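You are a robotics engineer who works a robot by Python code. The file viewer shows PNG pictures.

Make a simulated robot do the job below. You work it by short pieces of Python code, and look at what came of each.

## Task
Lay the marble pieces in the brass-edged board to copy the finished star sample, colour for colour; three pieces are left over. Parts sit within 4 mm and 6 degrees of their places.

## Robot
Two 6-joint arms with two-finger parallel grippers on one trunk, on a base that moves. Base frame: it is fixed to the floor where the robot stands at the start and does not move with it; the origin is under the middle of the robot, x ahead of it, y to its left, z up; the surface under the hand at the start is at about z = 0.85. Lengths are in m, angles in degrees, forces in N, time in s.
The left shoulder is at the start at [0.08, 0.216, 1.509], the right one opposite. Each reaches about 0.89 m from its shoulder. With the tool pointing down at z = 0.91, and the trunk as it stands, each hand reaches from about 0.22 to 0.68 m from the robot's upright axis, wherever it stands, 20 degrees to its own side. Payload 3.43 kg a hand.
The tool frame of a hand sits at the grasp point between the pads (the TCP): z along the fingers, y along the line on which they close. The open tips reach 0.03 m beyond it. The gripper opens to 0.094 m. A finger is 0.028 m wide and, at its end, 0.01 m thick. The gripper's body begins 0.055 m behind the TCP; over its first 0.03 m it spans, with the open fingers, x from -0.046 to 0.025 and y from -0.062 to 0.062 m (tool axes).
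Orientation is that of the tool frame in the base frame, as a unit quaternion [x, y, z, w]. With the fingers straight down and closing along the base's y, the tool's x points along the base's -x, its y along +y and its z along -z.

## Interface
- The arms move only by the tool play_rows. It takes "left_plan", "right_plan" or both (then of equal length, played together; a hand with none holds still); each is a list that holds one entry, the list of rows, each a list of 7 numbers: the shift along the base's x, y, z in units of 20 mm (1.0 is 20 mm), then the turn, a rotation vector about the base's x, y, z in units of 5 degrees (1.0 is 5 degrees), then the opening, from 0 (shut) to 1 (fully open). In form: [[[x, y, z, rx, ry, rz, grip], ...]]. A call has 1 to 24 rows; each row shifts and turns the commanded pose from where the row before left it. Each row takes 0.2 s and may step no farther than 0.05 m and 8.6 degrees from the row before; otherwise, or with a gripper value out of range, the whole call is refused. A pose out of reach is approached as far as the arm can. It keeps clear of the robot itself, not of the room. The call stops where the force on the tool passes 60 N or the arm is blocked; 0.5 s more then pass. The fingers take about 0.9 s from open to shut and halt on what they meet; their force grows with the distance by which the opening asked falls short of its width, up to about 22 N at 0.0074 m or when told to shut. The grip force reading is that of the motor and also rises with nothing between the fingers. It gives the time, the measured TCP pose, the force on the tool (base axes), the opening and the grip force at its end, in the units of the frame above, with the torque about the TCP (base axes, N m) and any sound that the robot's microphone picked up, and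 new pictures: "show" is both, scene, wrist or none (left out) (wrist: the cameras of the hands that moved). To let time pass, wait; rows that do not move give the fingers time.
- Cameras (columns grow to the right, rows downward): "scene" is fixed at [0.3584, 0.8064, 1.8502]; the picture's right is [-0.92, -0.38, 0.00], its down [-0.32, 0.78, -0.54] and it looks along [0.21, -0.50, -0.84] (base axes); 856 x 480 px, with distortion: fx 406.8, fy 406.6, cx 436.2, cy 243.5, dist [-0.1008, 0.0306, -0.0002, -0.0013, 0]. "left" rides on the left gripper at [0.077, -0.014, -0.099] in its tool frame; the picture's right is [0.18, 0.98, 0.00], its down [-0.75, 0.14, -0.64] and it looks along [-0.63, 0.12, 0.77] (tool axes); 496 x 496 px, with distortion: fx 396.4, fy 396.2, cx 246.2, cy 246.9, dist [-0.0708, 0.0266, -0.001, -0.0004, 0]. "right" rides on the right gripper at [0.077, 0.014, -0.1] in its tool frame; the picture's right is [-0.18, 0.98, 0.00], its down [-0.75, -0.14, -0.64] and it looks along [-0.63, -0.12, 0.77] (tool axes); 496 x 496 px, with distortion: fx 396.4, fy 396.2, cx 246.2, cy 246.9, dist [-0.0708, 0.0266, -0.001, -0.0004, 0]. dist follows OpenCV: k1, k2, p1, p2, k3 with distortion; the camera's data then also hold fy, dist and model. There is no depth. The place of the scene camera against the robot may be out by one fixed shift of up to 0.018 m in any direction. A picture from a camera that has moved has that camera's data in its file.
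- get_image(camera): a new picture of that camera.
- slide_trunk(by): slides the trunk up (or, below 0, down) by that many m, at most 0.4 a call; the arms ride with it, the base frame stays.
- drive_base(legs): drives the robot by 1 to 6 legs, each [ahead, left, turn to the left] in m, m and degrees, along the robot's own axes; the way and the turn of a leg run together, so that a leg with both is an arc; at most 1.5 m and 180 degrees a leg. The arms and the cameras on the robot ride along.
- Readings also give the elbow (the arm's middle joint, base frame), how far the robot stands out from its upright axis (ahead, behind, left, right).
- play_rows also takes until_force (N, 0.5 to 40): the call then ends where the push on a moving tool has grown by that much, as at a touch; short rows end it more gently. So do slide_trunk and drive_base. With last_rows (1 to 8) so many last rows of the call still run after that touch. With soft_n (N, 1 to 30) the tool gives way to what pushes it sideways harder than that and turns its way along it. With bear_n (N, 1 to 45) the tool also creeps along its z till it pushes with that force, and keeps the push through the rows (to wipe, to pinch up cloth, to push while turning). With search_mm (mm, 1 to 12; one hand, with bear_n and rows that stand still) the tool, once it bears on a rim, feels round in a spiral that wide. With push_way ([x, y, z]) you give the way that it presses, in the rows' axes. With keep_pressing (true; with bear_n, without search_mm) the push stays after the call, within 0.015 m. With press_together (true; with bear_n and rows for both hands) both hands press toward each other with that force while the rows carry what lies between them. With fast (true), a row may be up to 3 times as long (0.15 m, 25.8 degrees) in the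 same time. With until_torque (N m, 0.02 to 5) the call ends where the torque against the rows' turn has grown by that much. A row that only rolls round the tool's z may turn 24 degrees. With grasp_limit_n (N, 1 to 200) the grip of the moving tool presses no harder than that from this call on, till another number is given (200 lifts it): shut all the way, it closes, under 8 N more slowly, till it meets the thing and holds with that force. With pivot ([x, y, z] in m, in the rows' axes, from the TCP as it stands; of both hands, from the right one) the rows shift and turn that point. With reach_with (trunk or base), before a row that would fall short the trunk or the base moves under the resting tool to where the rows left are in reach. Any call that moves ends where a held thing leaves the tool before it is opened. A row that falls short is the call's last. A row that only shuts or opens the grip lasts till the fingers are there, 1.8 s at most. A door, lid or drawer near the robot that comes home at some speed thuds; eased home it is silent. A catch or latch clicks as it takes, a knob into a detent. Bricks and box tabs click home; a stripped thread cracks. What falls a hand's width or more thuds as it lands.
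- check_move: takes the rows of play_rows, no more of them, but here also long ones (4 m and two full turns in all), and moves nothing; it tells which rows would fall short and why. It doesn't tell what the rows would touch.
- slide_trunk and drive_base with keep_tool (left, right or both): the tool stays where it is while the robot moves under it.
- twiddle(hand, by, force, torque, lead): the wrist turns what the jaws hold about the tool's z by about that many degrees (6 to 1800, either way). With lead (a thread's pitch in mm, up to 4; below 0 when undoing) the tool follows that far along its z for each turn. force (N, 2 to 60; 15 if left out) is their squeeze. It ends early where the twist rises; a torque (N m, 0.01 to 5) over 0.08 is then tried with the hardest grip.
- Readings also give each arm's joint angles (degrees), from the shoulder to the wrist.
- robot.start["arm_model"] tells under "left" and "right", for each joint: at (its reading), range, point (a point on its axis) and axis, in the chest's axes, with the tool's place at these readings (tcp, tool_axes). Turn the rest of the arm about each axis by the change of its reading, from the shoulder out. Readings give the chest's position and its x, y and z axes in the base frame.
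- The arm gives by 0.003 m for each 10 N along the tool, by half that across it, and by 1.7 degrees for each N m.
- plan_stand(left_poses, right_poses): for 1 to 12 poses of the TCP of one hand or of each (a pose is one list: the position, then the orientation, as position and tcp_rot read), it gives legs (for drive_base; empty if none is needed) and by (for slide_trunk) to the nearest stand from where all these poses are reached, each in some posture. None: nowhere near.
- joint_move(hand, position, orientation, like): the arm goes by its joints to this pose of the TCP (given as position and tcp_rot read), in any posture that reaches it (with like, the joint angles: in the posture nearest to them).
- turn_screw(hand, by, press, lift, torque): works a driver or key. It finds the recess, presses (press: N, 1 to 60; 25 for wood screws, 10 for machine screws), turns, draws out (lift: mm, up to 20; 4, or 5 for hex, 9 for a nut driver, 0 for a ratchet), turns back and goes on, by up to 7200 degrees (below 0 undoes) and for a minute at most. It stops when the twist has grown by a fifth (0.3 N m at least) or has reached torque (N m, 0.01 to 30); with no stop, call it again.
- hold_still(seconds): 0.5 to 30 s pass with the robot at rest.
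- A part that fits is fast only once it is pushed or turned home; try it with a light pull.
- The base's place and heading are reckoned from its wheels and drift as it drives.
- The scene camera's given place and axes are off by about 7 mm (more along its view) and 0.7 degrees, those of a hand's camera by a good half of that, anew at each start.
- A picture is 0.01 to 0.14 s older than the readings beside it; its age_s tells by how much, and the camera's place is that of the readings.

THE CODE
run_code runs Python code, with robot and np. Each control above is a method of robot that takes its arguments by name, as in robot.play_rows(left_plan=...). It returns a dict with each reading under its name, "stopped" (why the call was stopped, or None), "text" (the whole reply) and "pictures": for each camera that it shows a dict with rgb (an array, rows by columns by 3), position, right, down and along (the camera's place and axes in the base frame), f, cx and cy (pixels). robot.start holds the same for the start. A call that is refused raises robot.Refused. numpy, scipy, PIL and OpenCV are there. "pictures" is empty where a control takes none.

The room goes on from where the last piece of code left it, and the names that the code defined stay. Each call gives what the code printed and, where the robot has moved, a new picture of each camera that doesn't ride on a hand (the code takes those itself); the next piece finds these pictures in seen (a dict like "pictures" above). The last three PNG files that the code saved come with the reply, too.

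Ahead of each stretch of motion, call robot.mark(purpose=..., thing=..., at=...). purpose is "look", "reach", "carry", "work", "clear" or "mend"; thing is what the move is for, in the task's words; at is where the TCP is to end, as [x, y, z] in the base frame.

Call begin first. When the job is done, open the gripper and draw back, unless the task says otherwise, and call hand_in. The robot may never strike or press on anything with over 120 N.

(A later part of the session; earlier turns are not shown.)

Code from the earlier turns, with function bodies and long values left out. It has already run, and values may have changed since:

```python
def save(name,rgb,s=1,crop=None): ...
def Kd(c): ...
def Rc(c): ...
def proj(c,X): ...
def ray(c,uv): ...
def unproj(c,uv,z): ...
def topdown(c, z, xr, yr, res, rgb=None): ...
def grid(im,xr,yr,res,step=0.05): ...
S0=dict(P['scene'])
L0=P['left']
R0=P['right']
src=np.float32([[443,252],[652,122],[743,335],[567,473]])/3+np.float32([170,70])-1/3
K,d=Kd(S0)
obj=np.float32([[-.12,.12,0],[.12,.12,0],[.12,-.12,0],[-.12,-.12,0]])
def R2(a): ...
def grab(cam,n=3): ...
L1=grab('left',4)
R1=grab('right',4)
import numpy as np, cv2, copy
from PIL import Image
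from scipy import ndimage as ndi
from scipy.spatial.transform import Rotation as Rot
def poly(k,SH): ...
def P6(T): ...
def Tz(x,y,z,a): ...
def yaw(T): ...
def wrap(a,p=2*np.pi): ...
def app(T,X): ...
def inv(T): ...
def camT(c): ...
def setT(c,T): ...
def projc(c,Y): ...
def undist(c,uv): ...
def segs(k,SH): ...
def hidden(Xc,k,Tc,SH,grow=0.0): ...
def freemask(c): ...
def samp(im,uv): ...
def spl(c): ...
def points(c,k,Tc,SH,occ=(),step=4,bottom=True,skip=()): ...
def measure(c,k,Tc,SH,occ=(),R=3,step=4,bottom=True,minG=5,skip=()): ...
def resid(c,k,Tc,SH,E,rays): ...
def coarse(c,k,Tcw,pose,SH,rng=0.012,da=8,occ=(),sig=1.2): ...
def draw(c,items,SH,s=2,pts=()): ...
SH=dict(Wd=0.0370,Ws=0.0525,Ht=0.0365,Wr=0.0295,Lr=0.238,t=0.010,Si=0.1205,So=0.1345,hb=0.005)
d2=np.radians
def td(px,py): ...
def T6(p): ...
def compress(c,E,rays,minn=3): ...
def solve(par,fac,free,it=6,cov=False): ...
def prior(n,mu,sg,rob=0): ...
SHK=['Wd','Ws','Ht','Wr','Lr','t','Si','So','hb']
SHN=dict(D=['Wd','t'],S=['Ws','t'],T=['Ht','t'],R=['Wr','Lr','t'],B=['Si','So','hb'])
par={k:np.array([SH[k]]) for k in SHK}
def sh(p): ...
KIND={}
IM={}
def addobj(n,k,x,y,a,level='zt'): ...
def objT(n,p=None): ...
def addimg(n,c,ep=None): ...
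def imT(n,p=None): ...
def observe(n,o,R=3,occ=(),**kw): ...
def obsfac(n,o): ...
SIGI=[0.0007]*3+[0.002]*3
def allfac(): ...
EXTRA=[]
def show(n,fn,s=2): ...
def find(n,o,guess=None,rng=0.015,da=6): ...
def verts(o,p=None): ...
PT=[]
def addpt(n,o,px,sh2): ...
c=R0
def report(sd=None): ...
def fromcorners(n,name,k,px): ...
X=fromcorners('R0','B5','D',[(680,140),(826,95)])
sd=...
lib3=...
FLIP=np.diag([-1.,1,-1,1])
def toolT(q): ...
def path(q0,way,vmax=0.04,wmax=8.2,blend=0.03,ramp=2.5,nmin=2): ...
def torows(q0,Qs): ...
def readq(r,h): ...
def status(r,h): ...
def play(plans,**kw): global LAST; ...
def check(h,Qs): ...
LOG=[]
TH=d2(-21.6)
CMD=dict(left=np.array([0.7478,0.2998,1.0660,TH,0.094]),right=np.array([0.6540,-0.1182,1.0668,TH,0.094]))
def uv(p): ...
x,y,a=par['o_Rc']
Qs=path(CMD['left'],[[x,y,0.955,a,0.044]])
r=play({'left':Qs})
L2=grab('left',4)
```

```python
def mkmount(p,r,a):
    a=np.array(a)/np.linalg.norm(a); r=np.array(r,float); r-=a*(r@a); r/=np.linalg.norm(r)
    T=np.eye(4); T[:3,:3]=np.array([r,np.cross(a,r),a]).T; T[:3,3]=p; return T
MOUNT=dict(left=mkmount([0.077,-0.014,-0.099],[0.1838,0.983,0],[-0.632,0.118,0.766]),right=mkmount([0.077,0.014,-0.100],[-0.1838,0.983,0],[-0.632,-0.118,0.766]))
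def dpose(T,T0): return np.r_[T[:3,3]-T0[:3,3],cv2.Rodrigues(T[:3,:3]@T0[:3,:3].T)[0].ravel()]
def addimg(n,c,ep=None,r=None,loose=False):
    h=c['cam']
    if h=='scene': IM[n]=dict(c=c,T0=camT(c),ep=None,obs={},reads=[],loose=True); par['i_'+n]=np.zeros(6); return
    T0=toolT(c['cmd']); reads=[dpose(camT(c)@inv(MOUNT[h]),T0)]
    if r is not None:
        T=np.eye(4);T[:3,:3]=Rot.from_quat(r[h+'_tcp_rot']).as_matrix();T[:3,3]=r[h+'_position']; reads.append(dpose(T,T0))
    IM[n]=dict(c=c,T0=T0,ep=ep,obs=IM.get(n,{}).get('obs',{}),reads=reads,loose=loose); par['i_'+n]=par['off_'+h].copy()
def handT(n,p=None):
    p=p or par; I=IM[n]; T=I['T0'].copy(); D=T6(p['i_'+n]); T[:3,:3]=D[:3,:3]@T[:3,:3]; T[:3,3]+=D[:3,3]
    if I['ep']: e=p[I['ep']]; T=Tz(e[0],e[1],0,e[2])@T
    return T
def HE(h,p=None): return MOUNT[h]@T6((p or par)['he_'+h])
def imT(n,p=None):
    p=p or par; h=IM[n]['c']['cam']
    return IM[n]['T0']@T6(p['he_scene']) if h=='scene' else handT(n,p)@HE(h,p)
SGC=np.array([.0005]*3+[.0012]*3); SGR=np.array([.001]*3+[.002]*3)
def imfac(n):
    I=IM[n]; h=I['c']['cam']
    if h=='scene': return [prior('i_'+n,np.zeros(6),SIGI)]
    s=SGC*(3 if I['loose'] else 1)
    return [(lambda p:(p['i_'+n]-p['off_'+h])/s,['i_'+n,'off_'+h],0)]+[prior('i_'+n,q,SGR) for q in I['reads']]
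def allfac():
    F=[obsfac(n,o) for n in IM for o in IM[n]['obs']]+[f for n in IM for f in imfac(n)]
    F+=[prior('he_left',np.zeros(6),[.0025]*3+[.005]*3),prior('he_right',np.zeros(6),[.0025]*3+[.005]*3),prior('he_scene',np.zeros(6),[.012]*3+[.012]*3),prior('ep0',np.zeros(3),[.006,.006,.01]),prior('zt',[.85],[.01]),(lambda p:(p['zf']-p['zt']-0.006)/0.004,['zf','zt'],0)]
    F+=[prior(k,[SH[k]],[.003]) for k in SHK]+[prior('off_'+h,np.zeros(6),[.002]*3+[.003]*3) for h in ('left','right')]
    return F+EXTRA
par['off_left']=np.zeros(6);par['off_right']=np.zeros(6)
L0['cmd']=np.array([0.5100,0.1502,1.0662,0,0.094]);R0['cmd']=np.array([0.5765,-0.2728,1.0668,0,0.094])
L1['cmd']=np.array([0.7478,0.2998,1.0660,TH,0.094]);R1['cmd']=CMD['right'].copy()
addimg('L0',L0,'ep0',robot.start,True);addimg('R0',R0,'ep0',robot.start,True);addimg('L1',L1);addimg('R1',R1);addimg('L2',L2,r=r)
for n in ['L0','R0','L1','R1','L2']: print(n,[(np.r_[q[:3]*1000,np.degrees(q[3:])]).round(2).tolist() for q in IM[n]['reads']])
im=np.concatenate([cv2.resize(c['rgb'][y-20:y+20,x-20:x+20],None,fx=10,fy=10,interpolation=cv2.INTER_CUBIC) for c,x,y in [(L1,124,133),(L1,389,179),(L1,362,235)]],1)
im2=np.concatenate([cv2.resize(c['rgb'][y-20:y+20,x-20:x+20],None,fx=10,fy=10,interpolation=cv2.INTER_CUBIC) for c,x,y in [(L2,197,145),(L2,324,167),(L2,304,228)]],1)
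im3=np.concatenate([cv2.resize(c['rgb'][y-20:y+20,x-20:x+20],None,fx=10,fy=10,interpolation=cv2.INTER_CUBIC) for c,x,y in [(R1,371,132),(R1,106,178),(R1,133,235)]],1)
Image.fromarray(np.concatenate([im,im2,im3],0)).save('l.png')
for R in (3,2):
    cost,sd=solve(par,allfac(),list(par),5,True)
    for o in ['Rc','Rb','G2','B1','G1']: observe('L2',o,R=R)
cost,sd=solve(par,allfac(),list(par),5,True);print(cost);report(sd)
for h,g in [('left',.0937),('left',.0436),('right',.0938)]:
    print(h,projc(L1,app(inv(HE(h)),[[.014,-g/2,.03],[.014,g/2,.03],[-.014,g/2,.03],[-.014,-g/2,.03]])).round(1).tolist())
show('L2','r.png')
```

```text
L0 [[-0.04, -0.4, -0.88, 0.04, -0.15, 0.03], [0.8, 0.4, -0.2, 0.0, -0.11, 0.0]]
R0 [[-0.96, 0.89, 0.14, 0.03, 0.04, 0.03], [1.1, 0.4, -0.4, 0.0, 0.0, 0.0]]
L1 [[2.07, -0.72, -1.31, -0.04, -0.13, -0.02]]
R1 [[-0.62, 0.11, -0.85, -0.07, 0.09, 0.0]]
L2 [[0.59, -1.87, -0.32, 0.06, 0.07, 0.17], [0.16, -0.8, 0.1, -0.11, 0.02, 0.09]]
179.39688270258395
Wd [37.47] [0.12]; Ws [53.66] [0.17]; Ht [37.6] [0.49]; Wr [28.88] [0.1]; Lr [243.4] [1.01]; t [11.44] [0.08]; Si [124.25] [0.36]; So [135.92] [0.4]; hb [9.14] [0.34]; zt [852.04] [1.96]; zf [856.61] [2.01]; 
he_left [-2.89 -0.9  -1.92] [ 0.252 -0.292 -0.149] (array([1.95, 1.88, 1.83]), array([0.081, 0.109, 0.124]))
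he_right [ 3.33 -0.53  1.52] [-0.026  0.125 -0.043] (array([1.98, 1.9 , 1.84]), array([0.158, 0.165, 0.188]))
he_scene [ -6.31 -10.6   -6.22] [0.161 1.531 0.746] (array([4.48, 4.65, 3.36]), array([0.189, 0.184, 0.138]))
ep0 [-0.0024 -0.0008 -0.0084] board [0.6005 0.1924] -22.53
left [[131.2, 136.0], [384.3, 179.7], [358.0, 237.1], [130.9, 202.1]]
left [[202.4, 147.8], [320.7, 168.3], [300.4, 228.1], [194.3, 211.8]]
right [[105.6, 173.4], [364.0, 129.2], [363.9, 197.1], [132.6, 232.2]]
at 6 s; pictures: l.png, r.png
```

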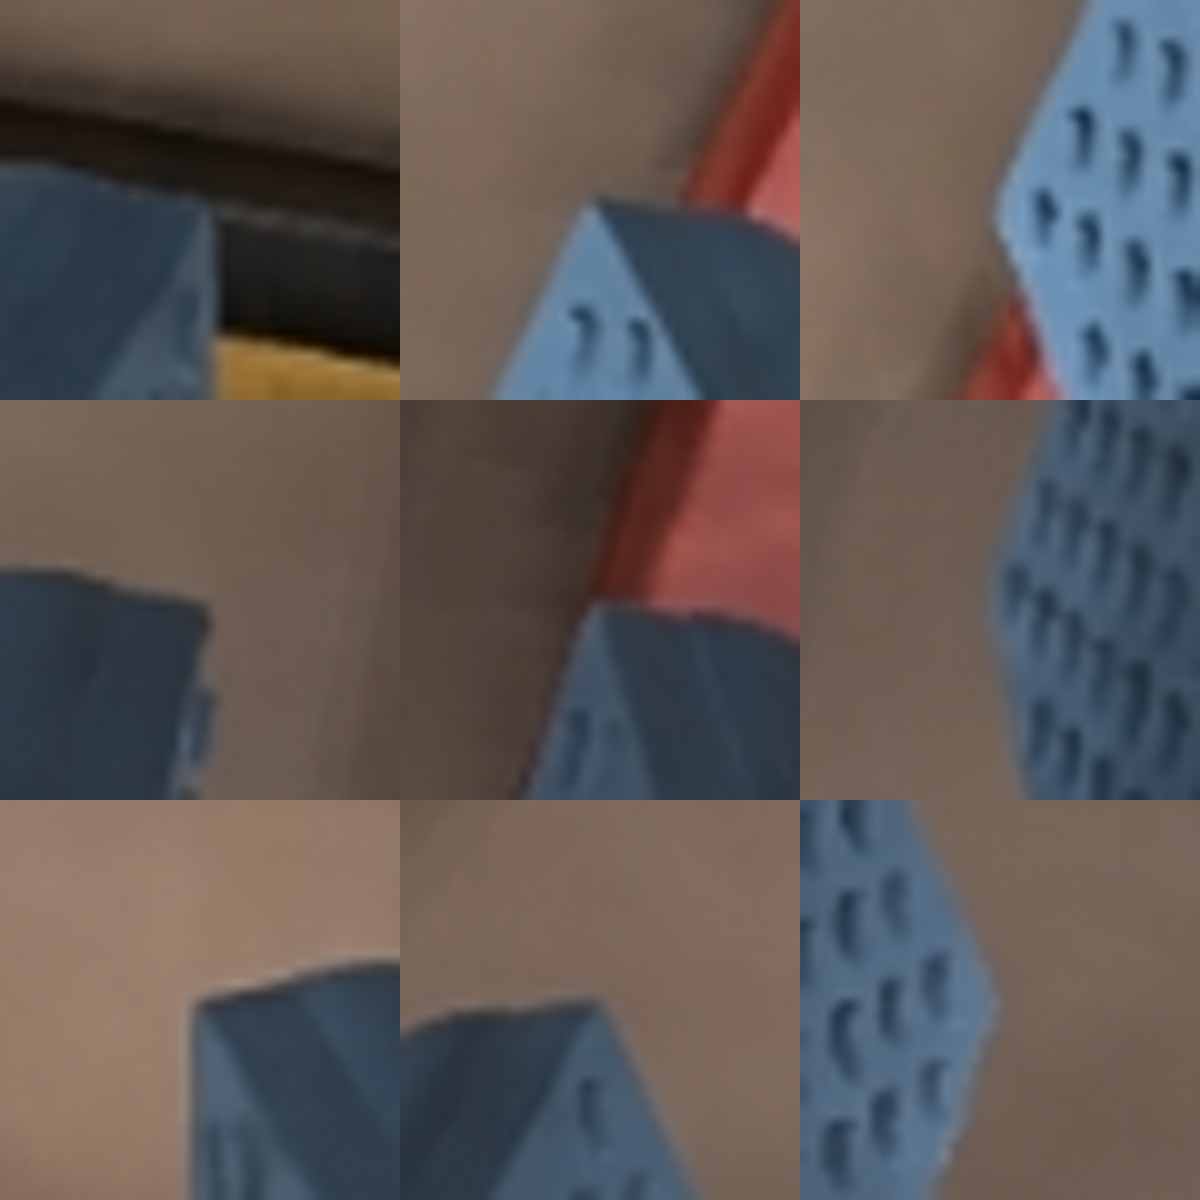

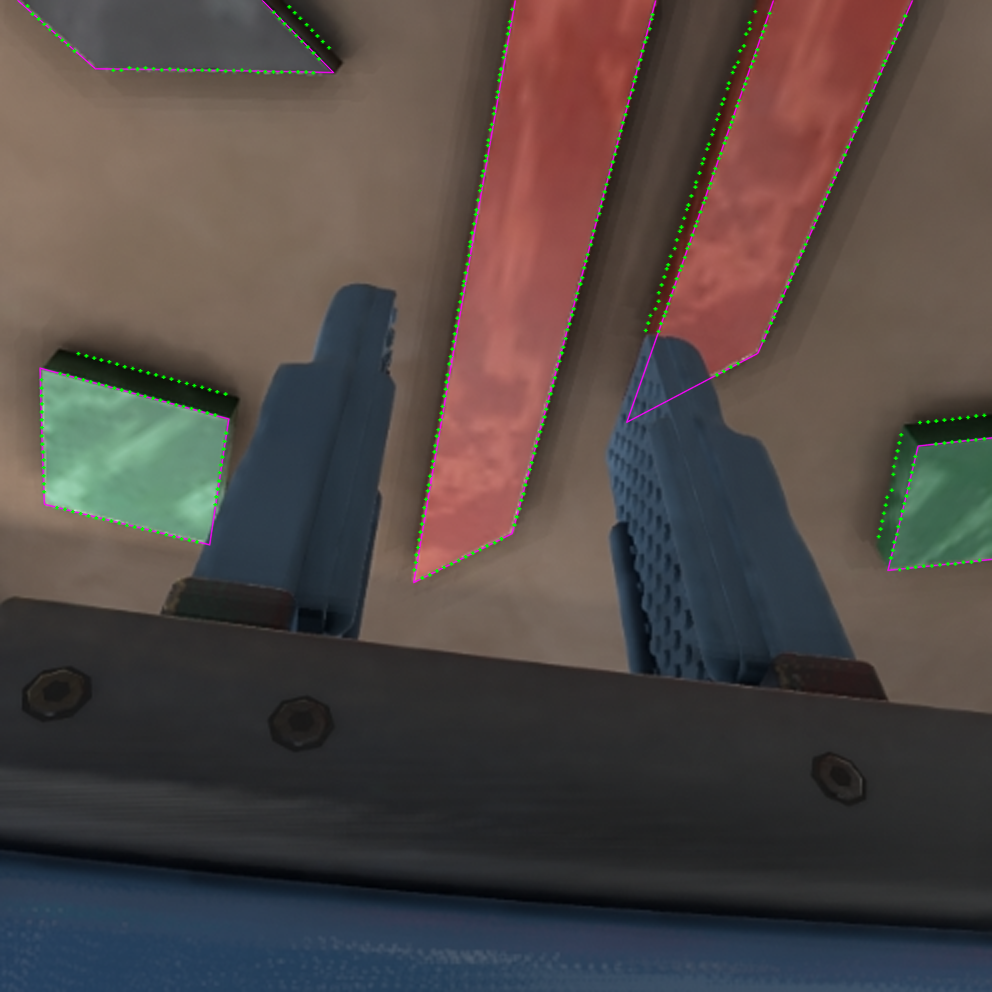

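```python
par['tip']=np.array([0.014,0.001,0.03])
def tipfac(h,g,sx,sy,px):
    c=L1
    return (lambda p:(projc(c,app(inv(HE(h,p)),[[sx*p['tip'][0],sy*(g/2+p['tip'][1]),p['tip'][2]]]))[0]-np.array(px))/0.5,['tip','he_'+h],0)
EXTRA=[prior('tip',[0.014,0.001,0.03],[.001,.001,.0007]),
 tipfac('left',.0937,1,-1,(124.5,132.8)),tipfac('left',.0937,1,1,(387.8,178.3)),tipfac('left',.0937,-1,1,(360.8,236.0)),
 tipfac('left',.0436,1,-1,(197.5,145.2)),tipfac('left',.0436,1,1,(323.0,166.3)),tipfac('left',.0436,-1,1,(302.5,227)),
 tipfac('right',.0938,1,1,(369.8,131.7)),tipfac('right',.0938,1,-1,(105.8,177.3)),tipfac('right',.0938,-1,-1,(132.5,234.5))]
observe('L0','board',R=2,bottom=False);observe('L1','board',R=2,bottom=False);SH['hb']=0.006
cost,sd=solve(par,allfac(),list(par),6,True);print(cost);report(sd);print(par['tip'],[f[0](par).round(1) for f in EXTRA[1:]])
for n in IM: print(n,(par['i_'+n][:3]*1000).round(2),np.degrees(par['i_'+n][3:]).round(2))
print(par['o_Rc'],sd['zt'])
```

```text
154.4149439468475
Wd [37.56] [0.1]; Ws [53.72] [0.15]; Ht [37.7] [0.48]; Wr [28.92] [0.1]; Lr [243.78] [0.91]; t [11.46] [0.08]; Si [124.48] [0.3]; So [136.15] [0.32]; hb [6.58] [2.4]; zt [850.42] [1.15]; zf [857.45] [2.66]; 
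he_left [-2.41 -0.46  0.46] [ 0.24  -0.308 -0.042] (array([0.22, 0.48, 0.88]), array([0.079, 0.081, 0.075]))
he_right [ 2.45 -1.58  1.62] [-0.09   0.076  0.055] (array([0.35, 0.57, 0.82]), array([0.145, 0.123, 0.1  ]))
he_scene [-10.97 -10.19  -7.19] [0.143 1.7   0.845] (array([3.37, 3.84, 2.3 ]), array([0.173, 0.153, 0.102]))
ep0 [-0.0032 -0.0013 -0.0083] board [0.6017 0.1927] -22.62
[0.01384631 0.00096564 0.02981255] [array([0.5, 0.7]), array([-0.3, -0.3]), array([ 0.3, -0.2]), array([-0.4, -0.4]), array([0. , 0.6]), array([ 0. , -0.3]), array([ 0. , -0.1]), array([-0.3, -0.5]), array([0.2, 0.6])]
S0 [0. 0. 0.] [0. 0. 0.]
L0 [ 0.22 -0.29 -0.36] [ 0.02 -0.12  0.01]
R0 [ 0.27  0.72 -0.43] [ 0.01  0.02 -0.  ]
L1 [ 0.81 -0.83 -0.17] [-0.   -0.04  0.04]
R1 [ 0.3   0.46 -0.86] [-0.04  0.05  0.02]
L2 [ 0.37 -1.17 -0.46] [-0.04  0.02  0.06]
[ 0.86212791  0.43046735 -0.40375509] [0.00114726]
at 6 s; pictures: none, as the robot has not moved
```

```python
def tocmd(n,q):
    d=par['i_'+n]; q=np.array(q,float); q[:3]-=d[:3]; q[3]-=d[5]; return q
x,y,a=par['o_Rc']
q=tocmd('L2',[x,y,par['zt'][0]+0.0355,a,0.044])
r=play({'left':path(CMD['left'],[np.r_[q[:2],0.92,q[3:]],q],vmax=0.025,blend=0.02)})
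Qs=np.array([q-[0,0,0.0007*(i+1),0,0] for i in range(14)])
r=play({'left':Qs},until_force=2.5)
print(r['text'])
L3=grab('left',4); save('l.png',L3['rgb'],2)
```

```text
left t 7.4 cmd [0.8618 0.4316 0.8864] psi -1.6 read-cmd [-0.1 -1.9  1.5] 0.13 tilt [-0.02 -0.11] F [0.8, -0.1, -0.1] gap 0.0436 gf 0.0 j [11.5, 27.1, 0.0, 49.2, 0.0, -76.3, -12.9] chest z 1.5093 
  >> left joints allow a turn about the tool's z of: [160.0, -180.0]
left t 10.2 cmd [0.8618 0.4316 0.8766] psi -1.6 read-cmd [ 1.  -2.3  3.9] 0.13 tilt [-0.02 -0.11] F [1.3, 0.0, 1.4] gap 0.0436 gf 0.1 j [11.5, 27.8, 0.0, 46.8, 0.0, -74.6, -12.9] chest z 1.5093 STOP: stopped in row 11 (left hand): the force on the tool changed by as much as was asked; the commanded pose now lies on the row's line, as far along as the tool got
  >> left joints allow a turn about the tool's z of: [160.0, -180.0] | stopped in row 11 (left hand): the force on the tool changed by as much as was asked; the commanded pose now lies on the row's line, as far along as the tool got
t: 10.2
left_position: [0.8628, 0.4293, 0.8805]
left_tcp_rot: [0.2, 0.98, -0.001, 0.0]
left_force: [1.3, 0.0, 1.4]
left_ft_torque: [-0.02, -0.01, 0.01]
left_finger_gap: 0.0436
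left_gripper_force: 0.1
left_joint angles: [11.5, 27.8, 0.0, 46.8, 0.0, -74.6, -12.9]
left_elbow: [0.5687, 0.4802, 1.202]
right_position: [0.6526, -0.119, 1.0668]
right_tcp_rot: [0.187, 0.982, 0.0, -0.001]
right_force: [-0.3, -0.6, 0.2]
right_ft_torque: [0.02, -0.01, 0.03]
right_finger_gap: 0.0938
right_gripper_force: 0.0
right_joint angles: [6.6, 25.4, 0.0, 84.8, 0.0, -110.3, -6.6]
right_elbow: [0.3808, 0.0257, 1.198]
left joints allow a turn about the tool's z of: [160.0, -180.0]
trunk travel left (down, up): [-0.84, 0.0]
robot x, y, heading: [0.2178, 0.3474, -21.7]
stands out: [0.623, 0.393, 0.364, 0.345]
chest position: [0.2173, 0.347, 1.5093]
chest axes: [[0.9295, -0.3687, -0.0001], [0.3687, 0.9295, 0.0], [0.0001, -0.0001, 1.0]]
stopped in row 11 (left hand): the force on the tool changed by as much as was asked; the commanded pose now lies on the row's line, as far along as the tool got
at 10 s; pictures: scene, l.png
```

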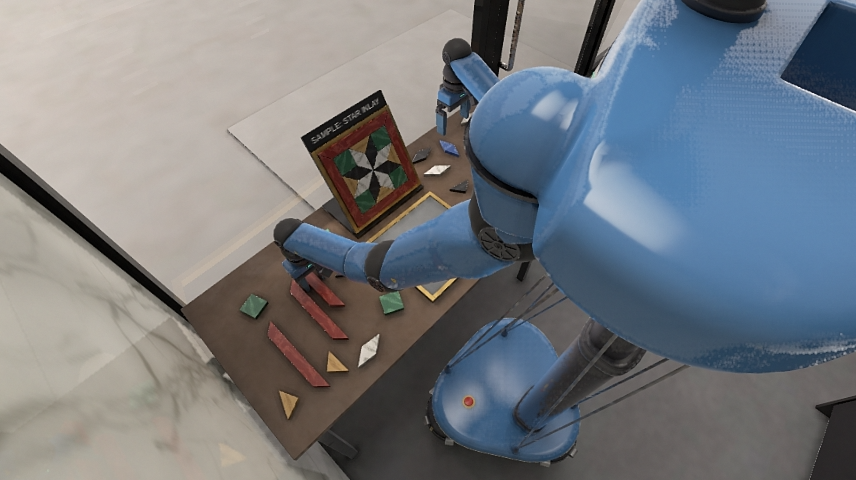

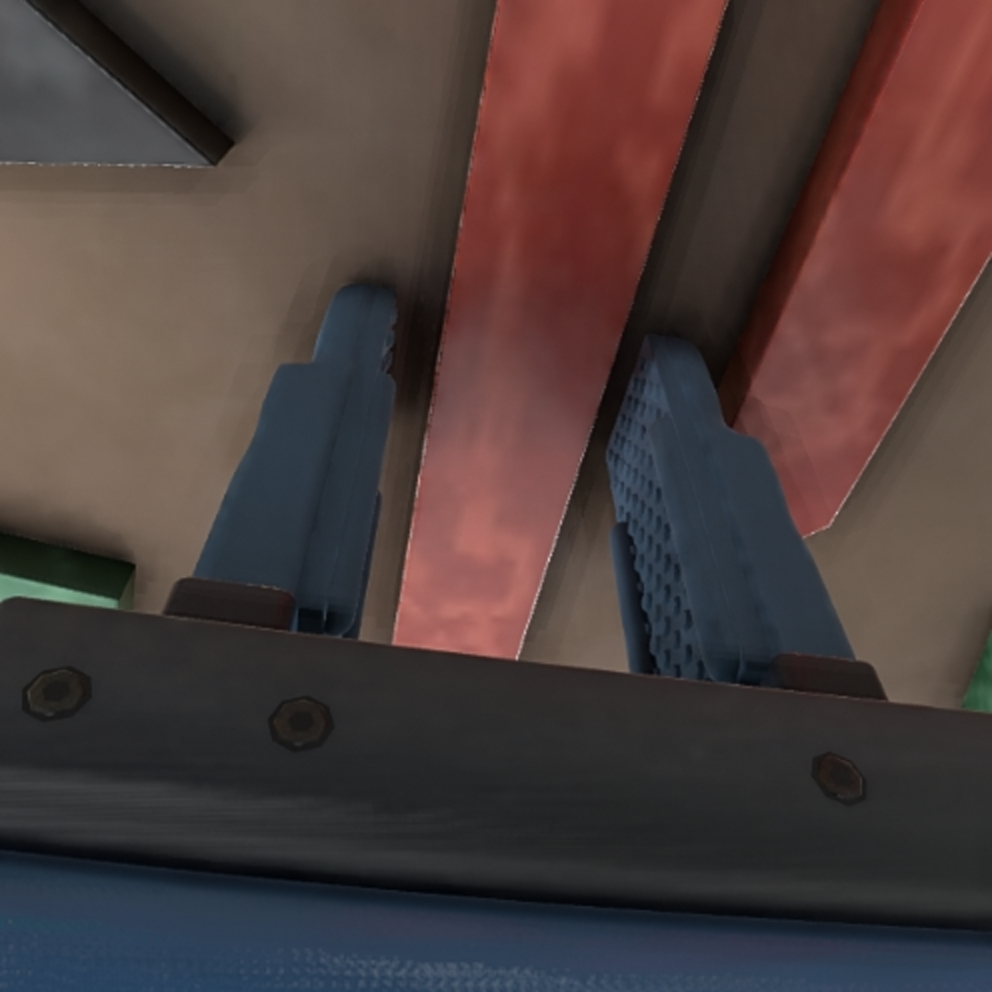

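```python
SEG=dict(left='off_left',right='off_right')
for n in IM:
    if IM[n]['c']['cam']!='scene': IM[n]['seg']='off_'+IM[n]['c']['cam']
def newseg(h,sg):
    old=SEG[h]; new='off_%s%d'%(h,len(par)); par[new]=par[old].copy(); SEG[h]=new; sg=np.array(sg,float)
    EXTRA.append((lambda p:(p[new]-p[old])/sg,[new,old],0))
def imfac(n):
    I=IM[n]; h=I['c']['cam']
    if h=='scene': return [prior('i_'+n,np.zeros(6),SIGI)]
    s=SGC*(3 if I['loose'] else 1); g=I['seg']
    return [(lambda p:(p['i_'+n]-p[g])/s,['i_'+n,g],0)]+[prior('i_'+n,q,SGR) for q in I['reads']]
NI=[3]
def snap(h,n=None,c=None):
    c=c or grab(h,4); c['cmd']=CMD[h].copy(); NI[0]+=1; n=n or h[0].upper()+str(NI[0])
    addimg(n,c,r=LAST); IM[n]['seg']=SEG[h]; par['i_'+n]=par[SEG[h]].copy(); return n
CMD['left'][2]=0.8800; newseg('left',[1e-4,1e-4,1e-3,2e-4,2e-4,2e-4])
n=snap('left','L3',L3)
EXTRA.append((lambda p:np.array([(handT('L3',p)[2,3]-0.03-p['zt'][0])/0.0002]),['i_L3','zt'],0))
for R in (4,2):
    for o in ['Rc','Rb','G2','B1']: observe('L3',o,R=R)
    cost,sd=solve(par,allfac(),list(par),4,True)
print(cost);report(sd);print(par['tip'])
for n in IM: print(n,(par['i_'+n][:3]*1000).round(2),np.degrees(par['i_'+n][3:]).round(2))
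rel=inv(handT('L3'))@objT('Rc'); print('strip in tool',(rel[:3,3]*1000).round(2))
show('L3','r.png')
x,y,a=par['o_Rc']
q=tocmd('L3',[x,y,par['zt'][0]+0.03+0.007,a,0.036]); print(q-CMD['left'])
Qs=np.r_[path(CMD['left'],[q],vmax=0.006),[np.r_[q[:4],0]]]
r=play({'left':Qs})
n=snap('left'); save('l.png',IM[n]['c']['rgb'],2); print(n)
```

```text
207.79708339298102
Wd [37.58] [0.08]; Ws [53.77] [0.13]; Ht [37.73] [0.48]; Wr [28.93] [0.08]; Lr [243.89] [0.87]; t [11.5] [0.06]; Si [124.55] [0.26]; So [136.22] [0.28]; hb [6.57] [2.4]; zt [850.07] [0.46]; zf [857.09] [2.45]; 
he_left [-2.5  -0.77  0.81] [ 0.173 -0.277 -0.026] (array([0.21, 0.34, 0.38]), array([0.071, 0.076, 0.072]))
he_right [ 2.45 -1.7   1.88] [-0.093  0.075  0.057] (array([0.35, 0.49, 0.47]), array([0.144, 0.122, 0.1  ]))
he_scene [-11.1  -10.93  -7.64] [0.11  1.704 0.857] (array([3.33, 3.79, 2.07]), array([0.169, 0.153, 0.099]))
ep0 [-0.0033 -0.0016 -0.0084] board [0.6019 0.1924] -22.62
[0.01383449 0.00090884 0.02995303]
S0 [0. 0. 0.] [0. 0. 0.]
L0 [ 0.17 -0.42 -0.35] [ 0.   -0.1   0.01]
R0 [ 0.3   0.75 -0.35] [0.01 0.02 0.  ]
L1 [ 0.79 -1.1  -0.16] [-0.   -0.02  0.03]
R1 [ 0.28  0.33 -0.79] [-0.04  0.05  0.01]
L2 [ 0.51 -1.34 -0.28] [-0.04  0.04  0.05]
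L3 [ 0.24 -1.83  0.05] [-0.01 -0.03  0.15]
strip in tool [-0.35  0.58 18.49]
[ 0.0005618   0.00039519  0.0070162  -0.00137859 -0.008     ]
left t 12.0 cmd [0.8623 0.432  0.887 ] psi -1.7 read-cmd [-0.4 -1.   1. ] 0.21 tilt [-0.02 -0.11] F [0.0, -0.7, 1.4] gap 0.0286 gf 21.6 j [11.6, 27.1, 0.0, 49.4, 0.0, -76.5, -13.0] chest z 1.5093 
  >> left joints allow a turn about the tool's z of: [150.0, -180.0]
L5
at 12 s; pictures: scene, r.png, l.png
```

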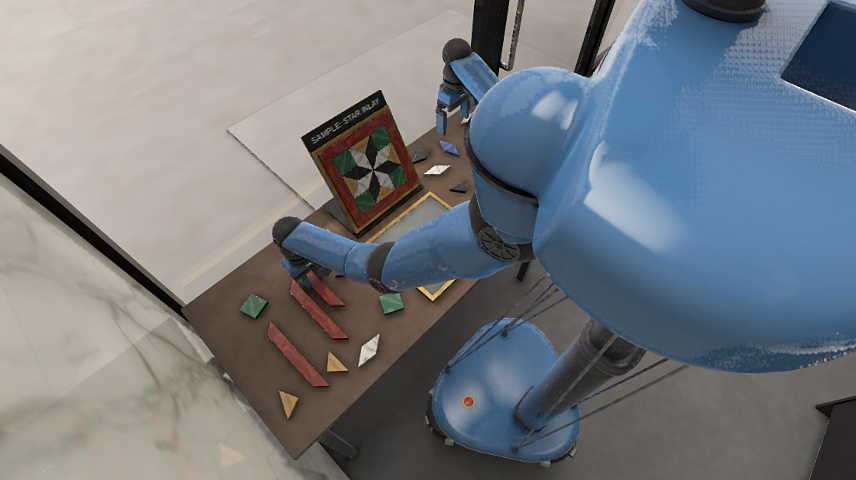

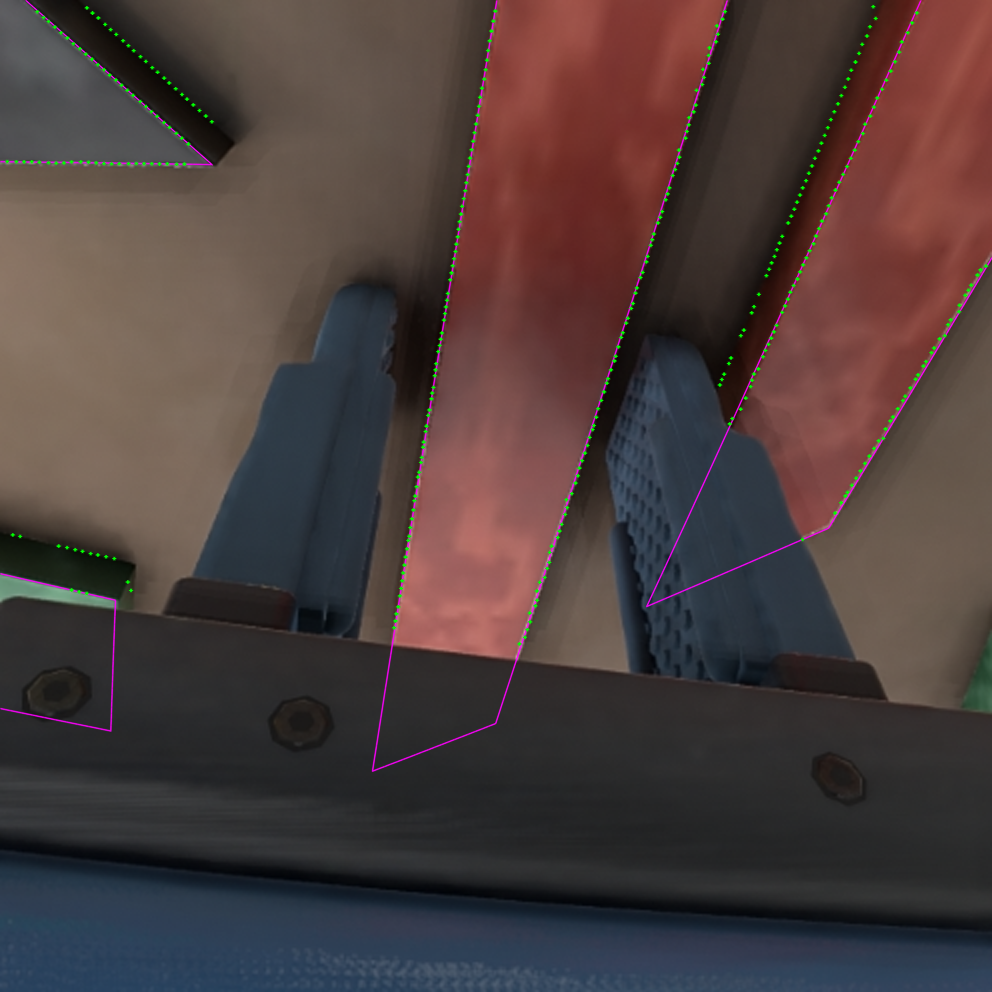

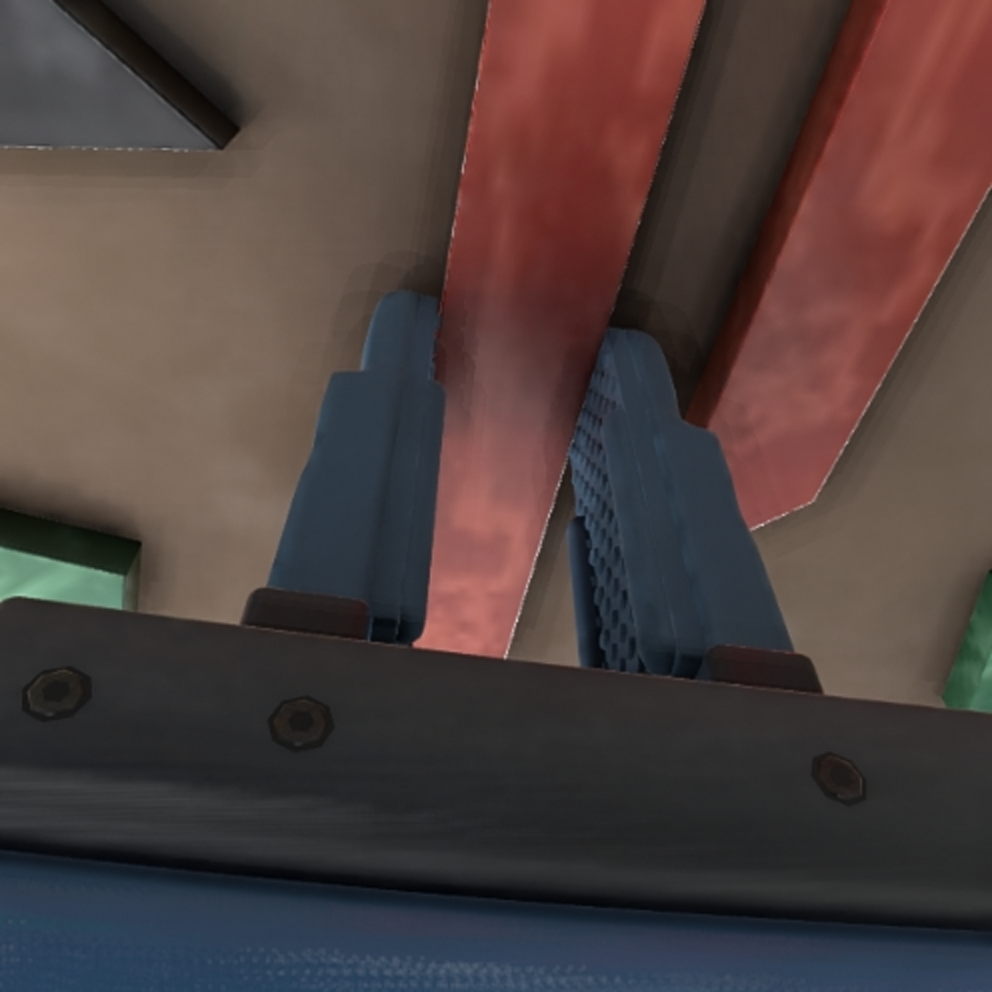

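```python
for o in ['Rb','G2','B1']: observe('L5',o,R=3)
cost=solve(par,allfac(),list(par),3)
print((par['i_L5'][:3]*1000).round(2),np.degrees(par['i_L5'][3:]).round(2))
HELD=dict(left=None,right=None)
HELD['left']=('Rc',inv(handT('L5'))@objT('Rc')); print(P6(FLIP@HELD['left'][1]).round(4))
Sc=setT(S0,imT('S0'))
ok,rv,tv=cv2.solvePnP(obj*0.1233/0.12,src,K,d,flags=cv2.SOLVEPNP_IPPE)
Rm=Rc(Sc).T@cv2.Rodrigues(rv)[0]; t=Rc(Sc).T@tv.ravel()+Sc['position']
for p in (obj*0.1233/0.12@Rm.T+t): print(uv(p).round(3),p[2].round(3))
print('stand foot',[uv(p).round(3) for p in unproj(setT(L1,imT('L1')),[[215,143],[0,107]],0.85)])
def W(u,v,z,psi,g):
    b=par['o_board']; return np.r_[b[:2]+R2(b[2])@[u,v],z,b[2]+d2(psi),g]
q0=CMD['left']
Qs=path(q0,[q0+[0,0,0.045,0,0],W(0.075,0.17,0.94,55,0),W(0.095,0,0.945,90,0)],blend=0.05)
print(len(Qs),check('left',Qs))
```

```text
[-0.03 -1.36  0.57] [0.03 0.01 0.1 ]
[ 0.0004 -0.0002 -0.026  -0.0003 -0.0004  0.0013]
[0.296 0.122] 1.1
[ 0.296 -0.125] 1.1
[ 0.178 -0.125] 0.883
[0.178 0.122] 0.883
stand foot [array([0.168, 0.139]), array([ 0.17 , -0.039])]
15 every row is in reach
at 12 s; pictures: scene
```

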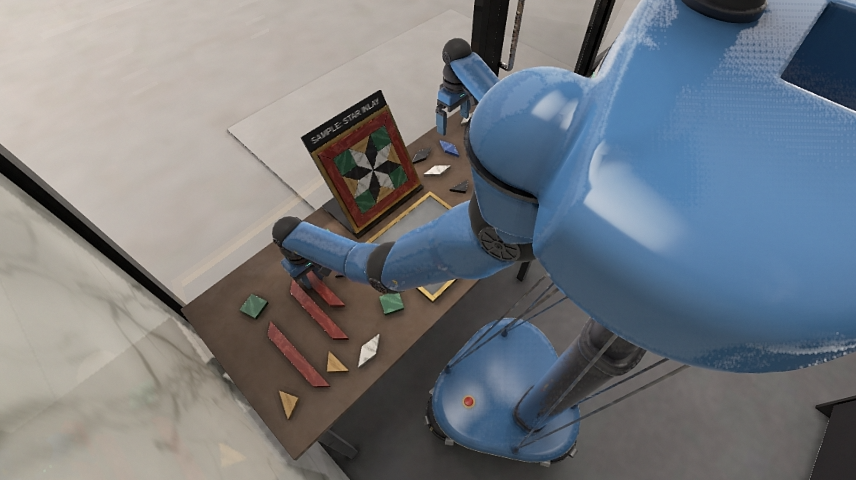

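```python
robot.mark(purpose='carry',thing='red marble strip',at=W(0.109,0,0.894,90,0)[:3].tolist())
r=play({'left':Qs})
n=snap('left'); print(n)
def heldocc(n):
    h=IM[n]['c']['cam']
    return [(KIND[HELD[h][0]],inv(HE(h))@HELD[h][1],0.001)] if HELD[h] else []
observe(n,'board',R=6,occ=heldocc(n),bottom=False)
def show(n,fn,s=2,extra=()):
    I=IM[n];Wc=inv(imT(n)); Image.fromarray(draw(I['c'],[(KIND[o],Wc@objT(o)) for o in I['obs']]+[(k,T,(0,255,255)) for k,T,g in heldocc(n)]+list(extra),sh(par),s,[v[3] for v in I['obs'].values()])).save(fn)
show(n,'l.png'); save('r.png',IM[n]['c']['rgb'],2)
```

```text
left t 15.5 cmd [0.6895 0.1559 0.945 ] psi 89.0 read-cmd [ 1.7 -3.3 -2.3] 0.01 tilt [0.19 0.13] F [0.9, 0.5, -1.3] gap 0.0286 gf 21.8 j [-27.4, 21.4, 0.0, 68.8, -0.3, -90.3, 116.5] chest z 1.5093 
  >> left joints allow a turn about the tool's z of: [280.0, -50.0]
L6
at 15 s; pictures: scene, l.png, r.png
```

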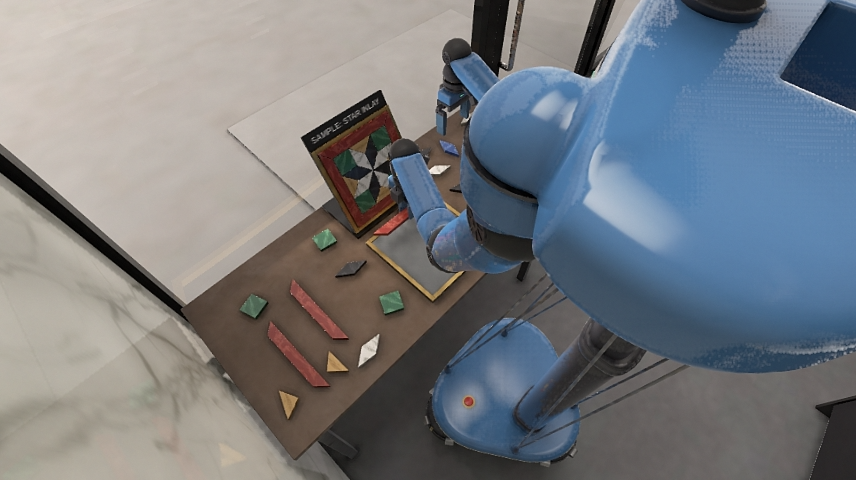

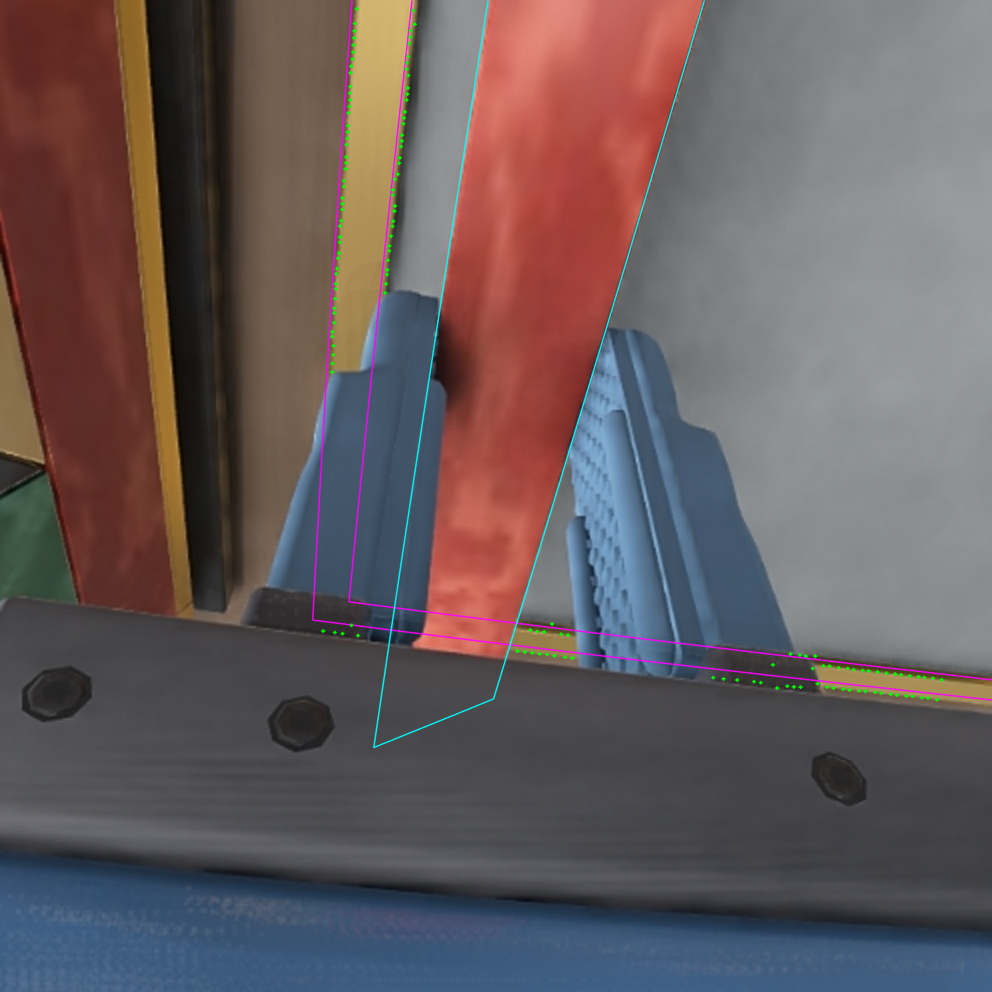

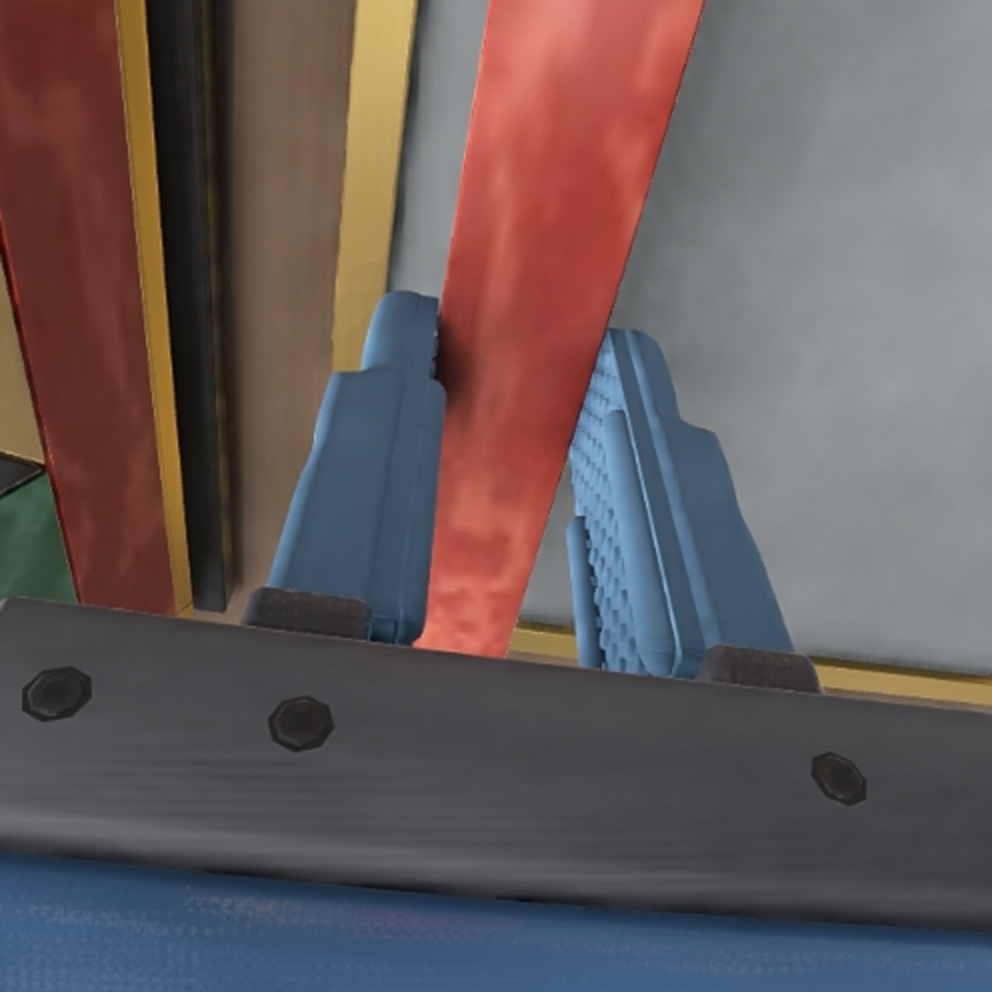

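```python
def freemask(c):
    if 'mask' in c: return c['mask']
    im=cv2.GaussianBlur(c['rgb'].astype(np.float32),(0,0),0.8); r,g,b=im[...,0],im[...,1],im[...,2]
    H,W_=r.shape; m=np.zeros((H,W_),np.uint8)
    if c['cam']!='scene':
        m=((b>r*1.25+4)&(b>g*1.08)).astype(np.uint8)
        m=cv2.morphologyEx(m,cv2.MORPH_OPEN,np.ones((3,3),np.uint8))
        yy,xx=np.mgrid[:H,:W_]; xl=xx if c['cam']=='left' else 496-xx; edge=297+xl*0.1195
        band=(m>0)&(yy>edge-32)&(yy<edge-22); cols=ndi.binary_dilation(band.any(0),iterations=20)
        m[(yy>edge-24)&cols[None]]=1; m[yy>edge-2]=1
        m=cv2.dilate(m,cv2.getStructuringElement(cv2.MORPH_ELLIPSE,(7,7)))
    m[:3]=1;m[-3:]=1;m[:,:3]=1;m[:,-3:]=1
    c['mask']=m==0; return c['mask']
IM[n]['c'].pop('mask')
def FK(h,j,chest_z=1.5093):
    M=robot.start['arm_model'][h]; T=np.eye(4)
    for a0,a1,p,ax in zip(M['at'],j,M['point'],M['axis']):
        if np.linalg.norm(ax)<.5: continue
        R=Rot.from_rotvec(np.array(ax)/np.linalg.norm(ax)*d2(a1-a0)).as_matrix(); D=np.eye(4);D[:3,:3]=R;D[:3,3]=p-R@p; T=T@D
    E=np.eye(4);E[:3,:3]=np.array(M['tool_axes']).T;E[:3,3]=M['tcp']
    return Tz(0.2180,0.3476,chest_z,d2(-21.64))@T@E
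for h,cm,q,tl,j,ch in LOG:
    dd=dpose(FK(h,j,ch[2]),toolT(cm)); print('FK-cmd',(dd[:3]*1000).round(1),np.degrees(dd[3:]).round(2),'read-cmd',((q-cm[:4])[:3]*1000).round(1))
print([(np.r_[q[:3]*1000,np.degrees(q[3:])]).round(2).tolist() for q in IM[n]['reads']])
for R in (4,2):
    observe(n,'board',R=R,occ=heldocc(n),bottom=True)
    cost,sd=solve(par,allfac(),list(par),4,True)
print(cost);report(sd)
for m in IM: print(m,(par['i_'+m][:3]*1000).round(2),np.degrees(par['i_'+m][3:]).round(2))
show(n,'l.png'); save('r.png',IM[n]['c']['rgb'],8,(380,300,496,370))
```

```text
FK-cmd [ 0.1 -0.4  1. ] [-0.   -0.02  0.03] read-cmd [ 0.2 -0.8  0.1]
FK-cmd [-0.  -0.6  1.3] [-0.01 -0.02  0.16] read-cmd [-0.1 -1.9  1.5]
FK-cmd [ 0.3 -0.7  4.7] [-0.01 -0.02  0.16] read-cmd [ 1.  -2.3  3.9]
FK-cmd [-0.  -0.2  1.7] [-0.01 -0.02  0.24] read-cmd [-0.4 -1.   1. ]
FK-cmd [ 0.2 -1.9 -0.2] [ 0.26 -0.18  0.06] read-cmd [ 1.7 -3.3 -2.3]
[[1.61, -4.34, -1.25, 0.24, -0.1, 0.14], [1.66, -3.26, -2.3, 0.13, -0.19, 0.01]]
252.92798426765265
Wd [37.67] [0.07]; Ws [54.01] [0.12]; Ht [37.77] [0.48]; Wr [29.02] [0.07]; Lr [244.8] [0.83]; t [11.53] [0.05]; Si [124.94] [0.22]; So [136.71] [0.24]; hb [3.39] [0.19]; zt [849.56] [0.38]; zf [859.41] [0.5]; 
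he_left [-2.49 -0.79  0.48] [ 0.094 -0.294 -0.003] (array([0.19, 0.32, 0.34]), array([0.065, 0.066, 0.062]))
he_right [ 2.51 -1.57  1.65] [-0.112  0.048  0.068] (array([0.35, 0.48, 0.46]), array([0.142, 0.121, 0.1  ]))
he_scene [ -8.67 -12.73 -10.4 ] [0.03  1.625 0.869] (array([3.26, 3.73, 1.84]), array([0.167, 0.15 , 0.091]))
ep0 [-0.0042 -0.0028 -0.0081] board [0.6014 0.1915] -22.64
S0 [0. 0. 0.] [0. 0. 0.]
L0 [-0.   -0.58 -0.68] [ 0.01 -0.06  0.  ]
R0 [ 0.43  0.76 -0.29] [ 0.02  0.01 -0.01]
L1 [ 0.37 -1.62 -0.16] [ 0.01 -0.01  0.05]
R1 [ 0.01 -0.08 -0.81] [-0.05  0.06  0.01]
L2 [ 0.53 -1.52 -0.5 ] [-0.01  0.04  0.09]
L3 [ 0.39 -2.07 -0.43] [-0.   -0.02  0.15]
L5 [ 0.18 -1.67  0.12] [0.06 0.01 0.11]
L6 [ 1.32 -2.09 -0.3 ] [ 0.13 -0.06  0.08]
at 15 s; pictures: l.png, r.png
```

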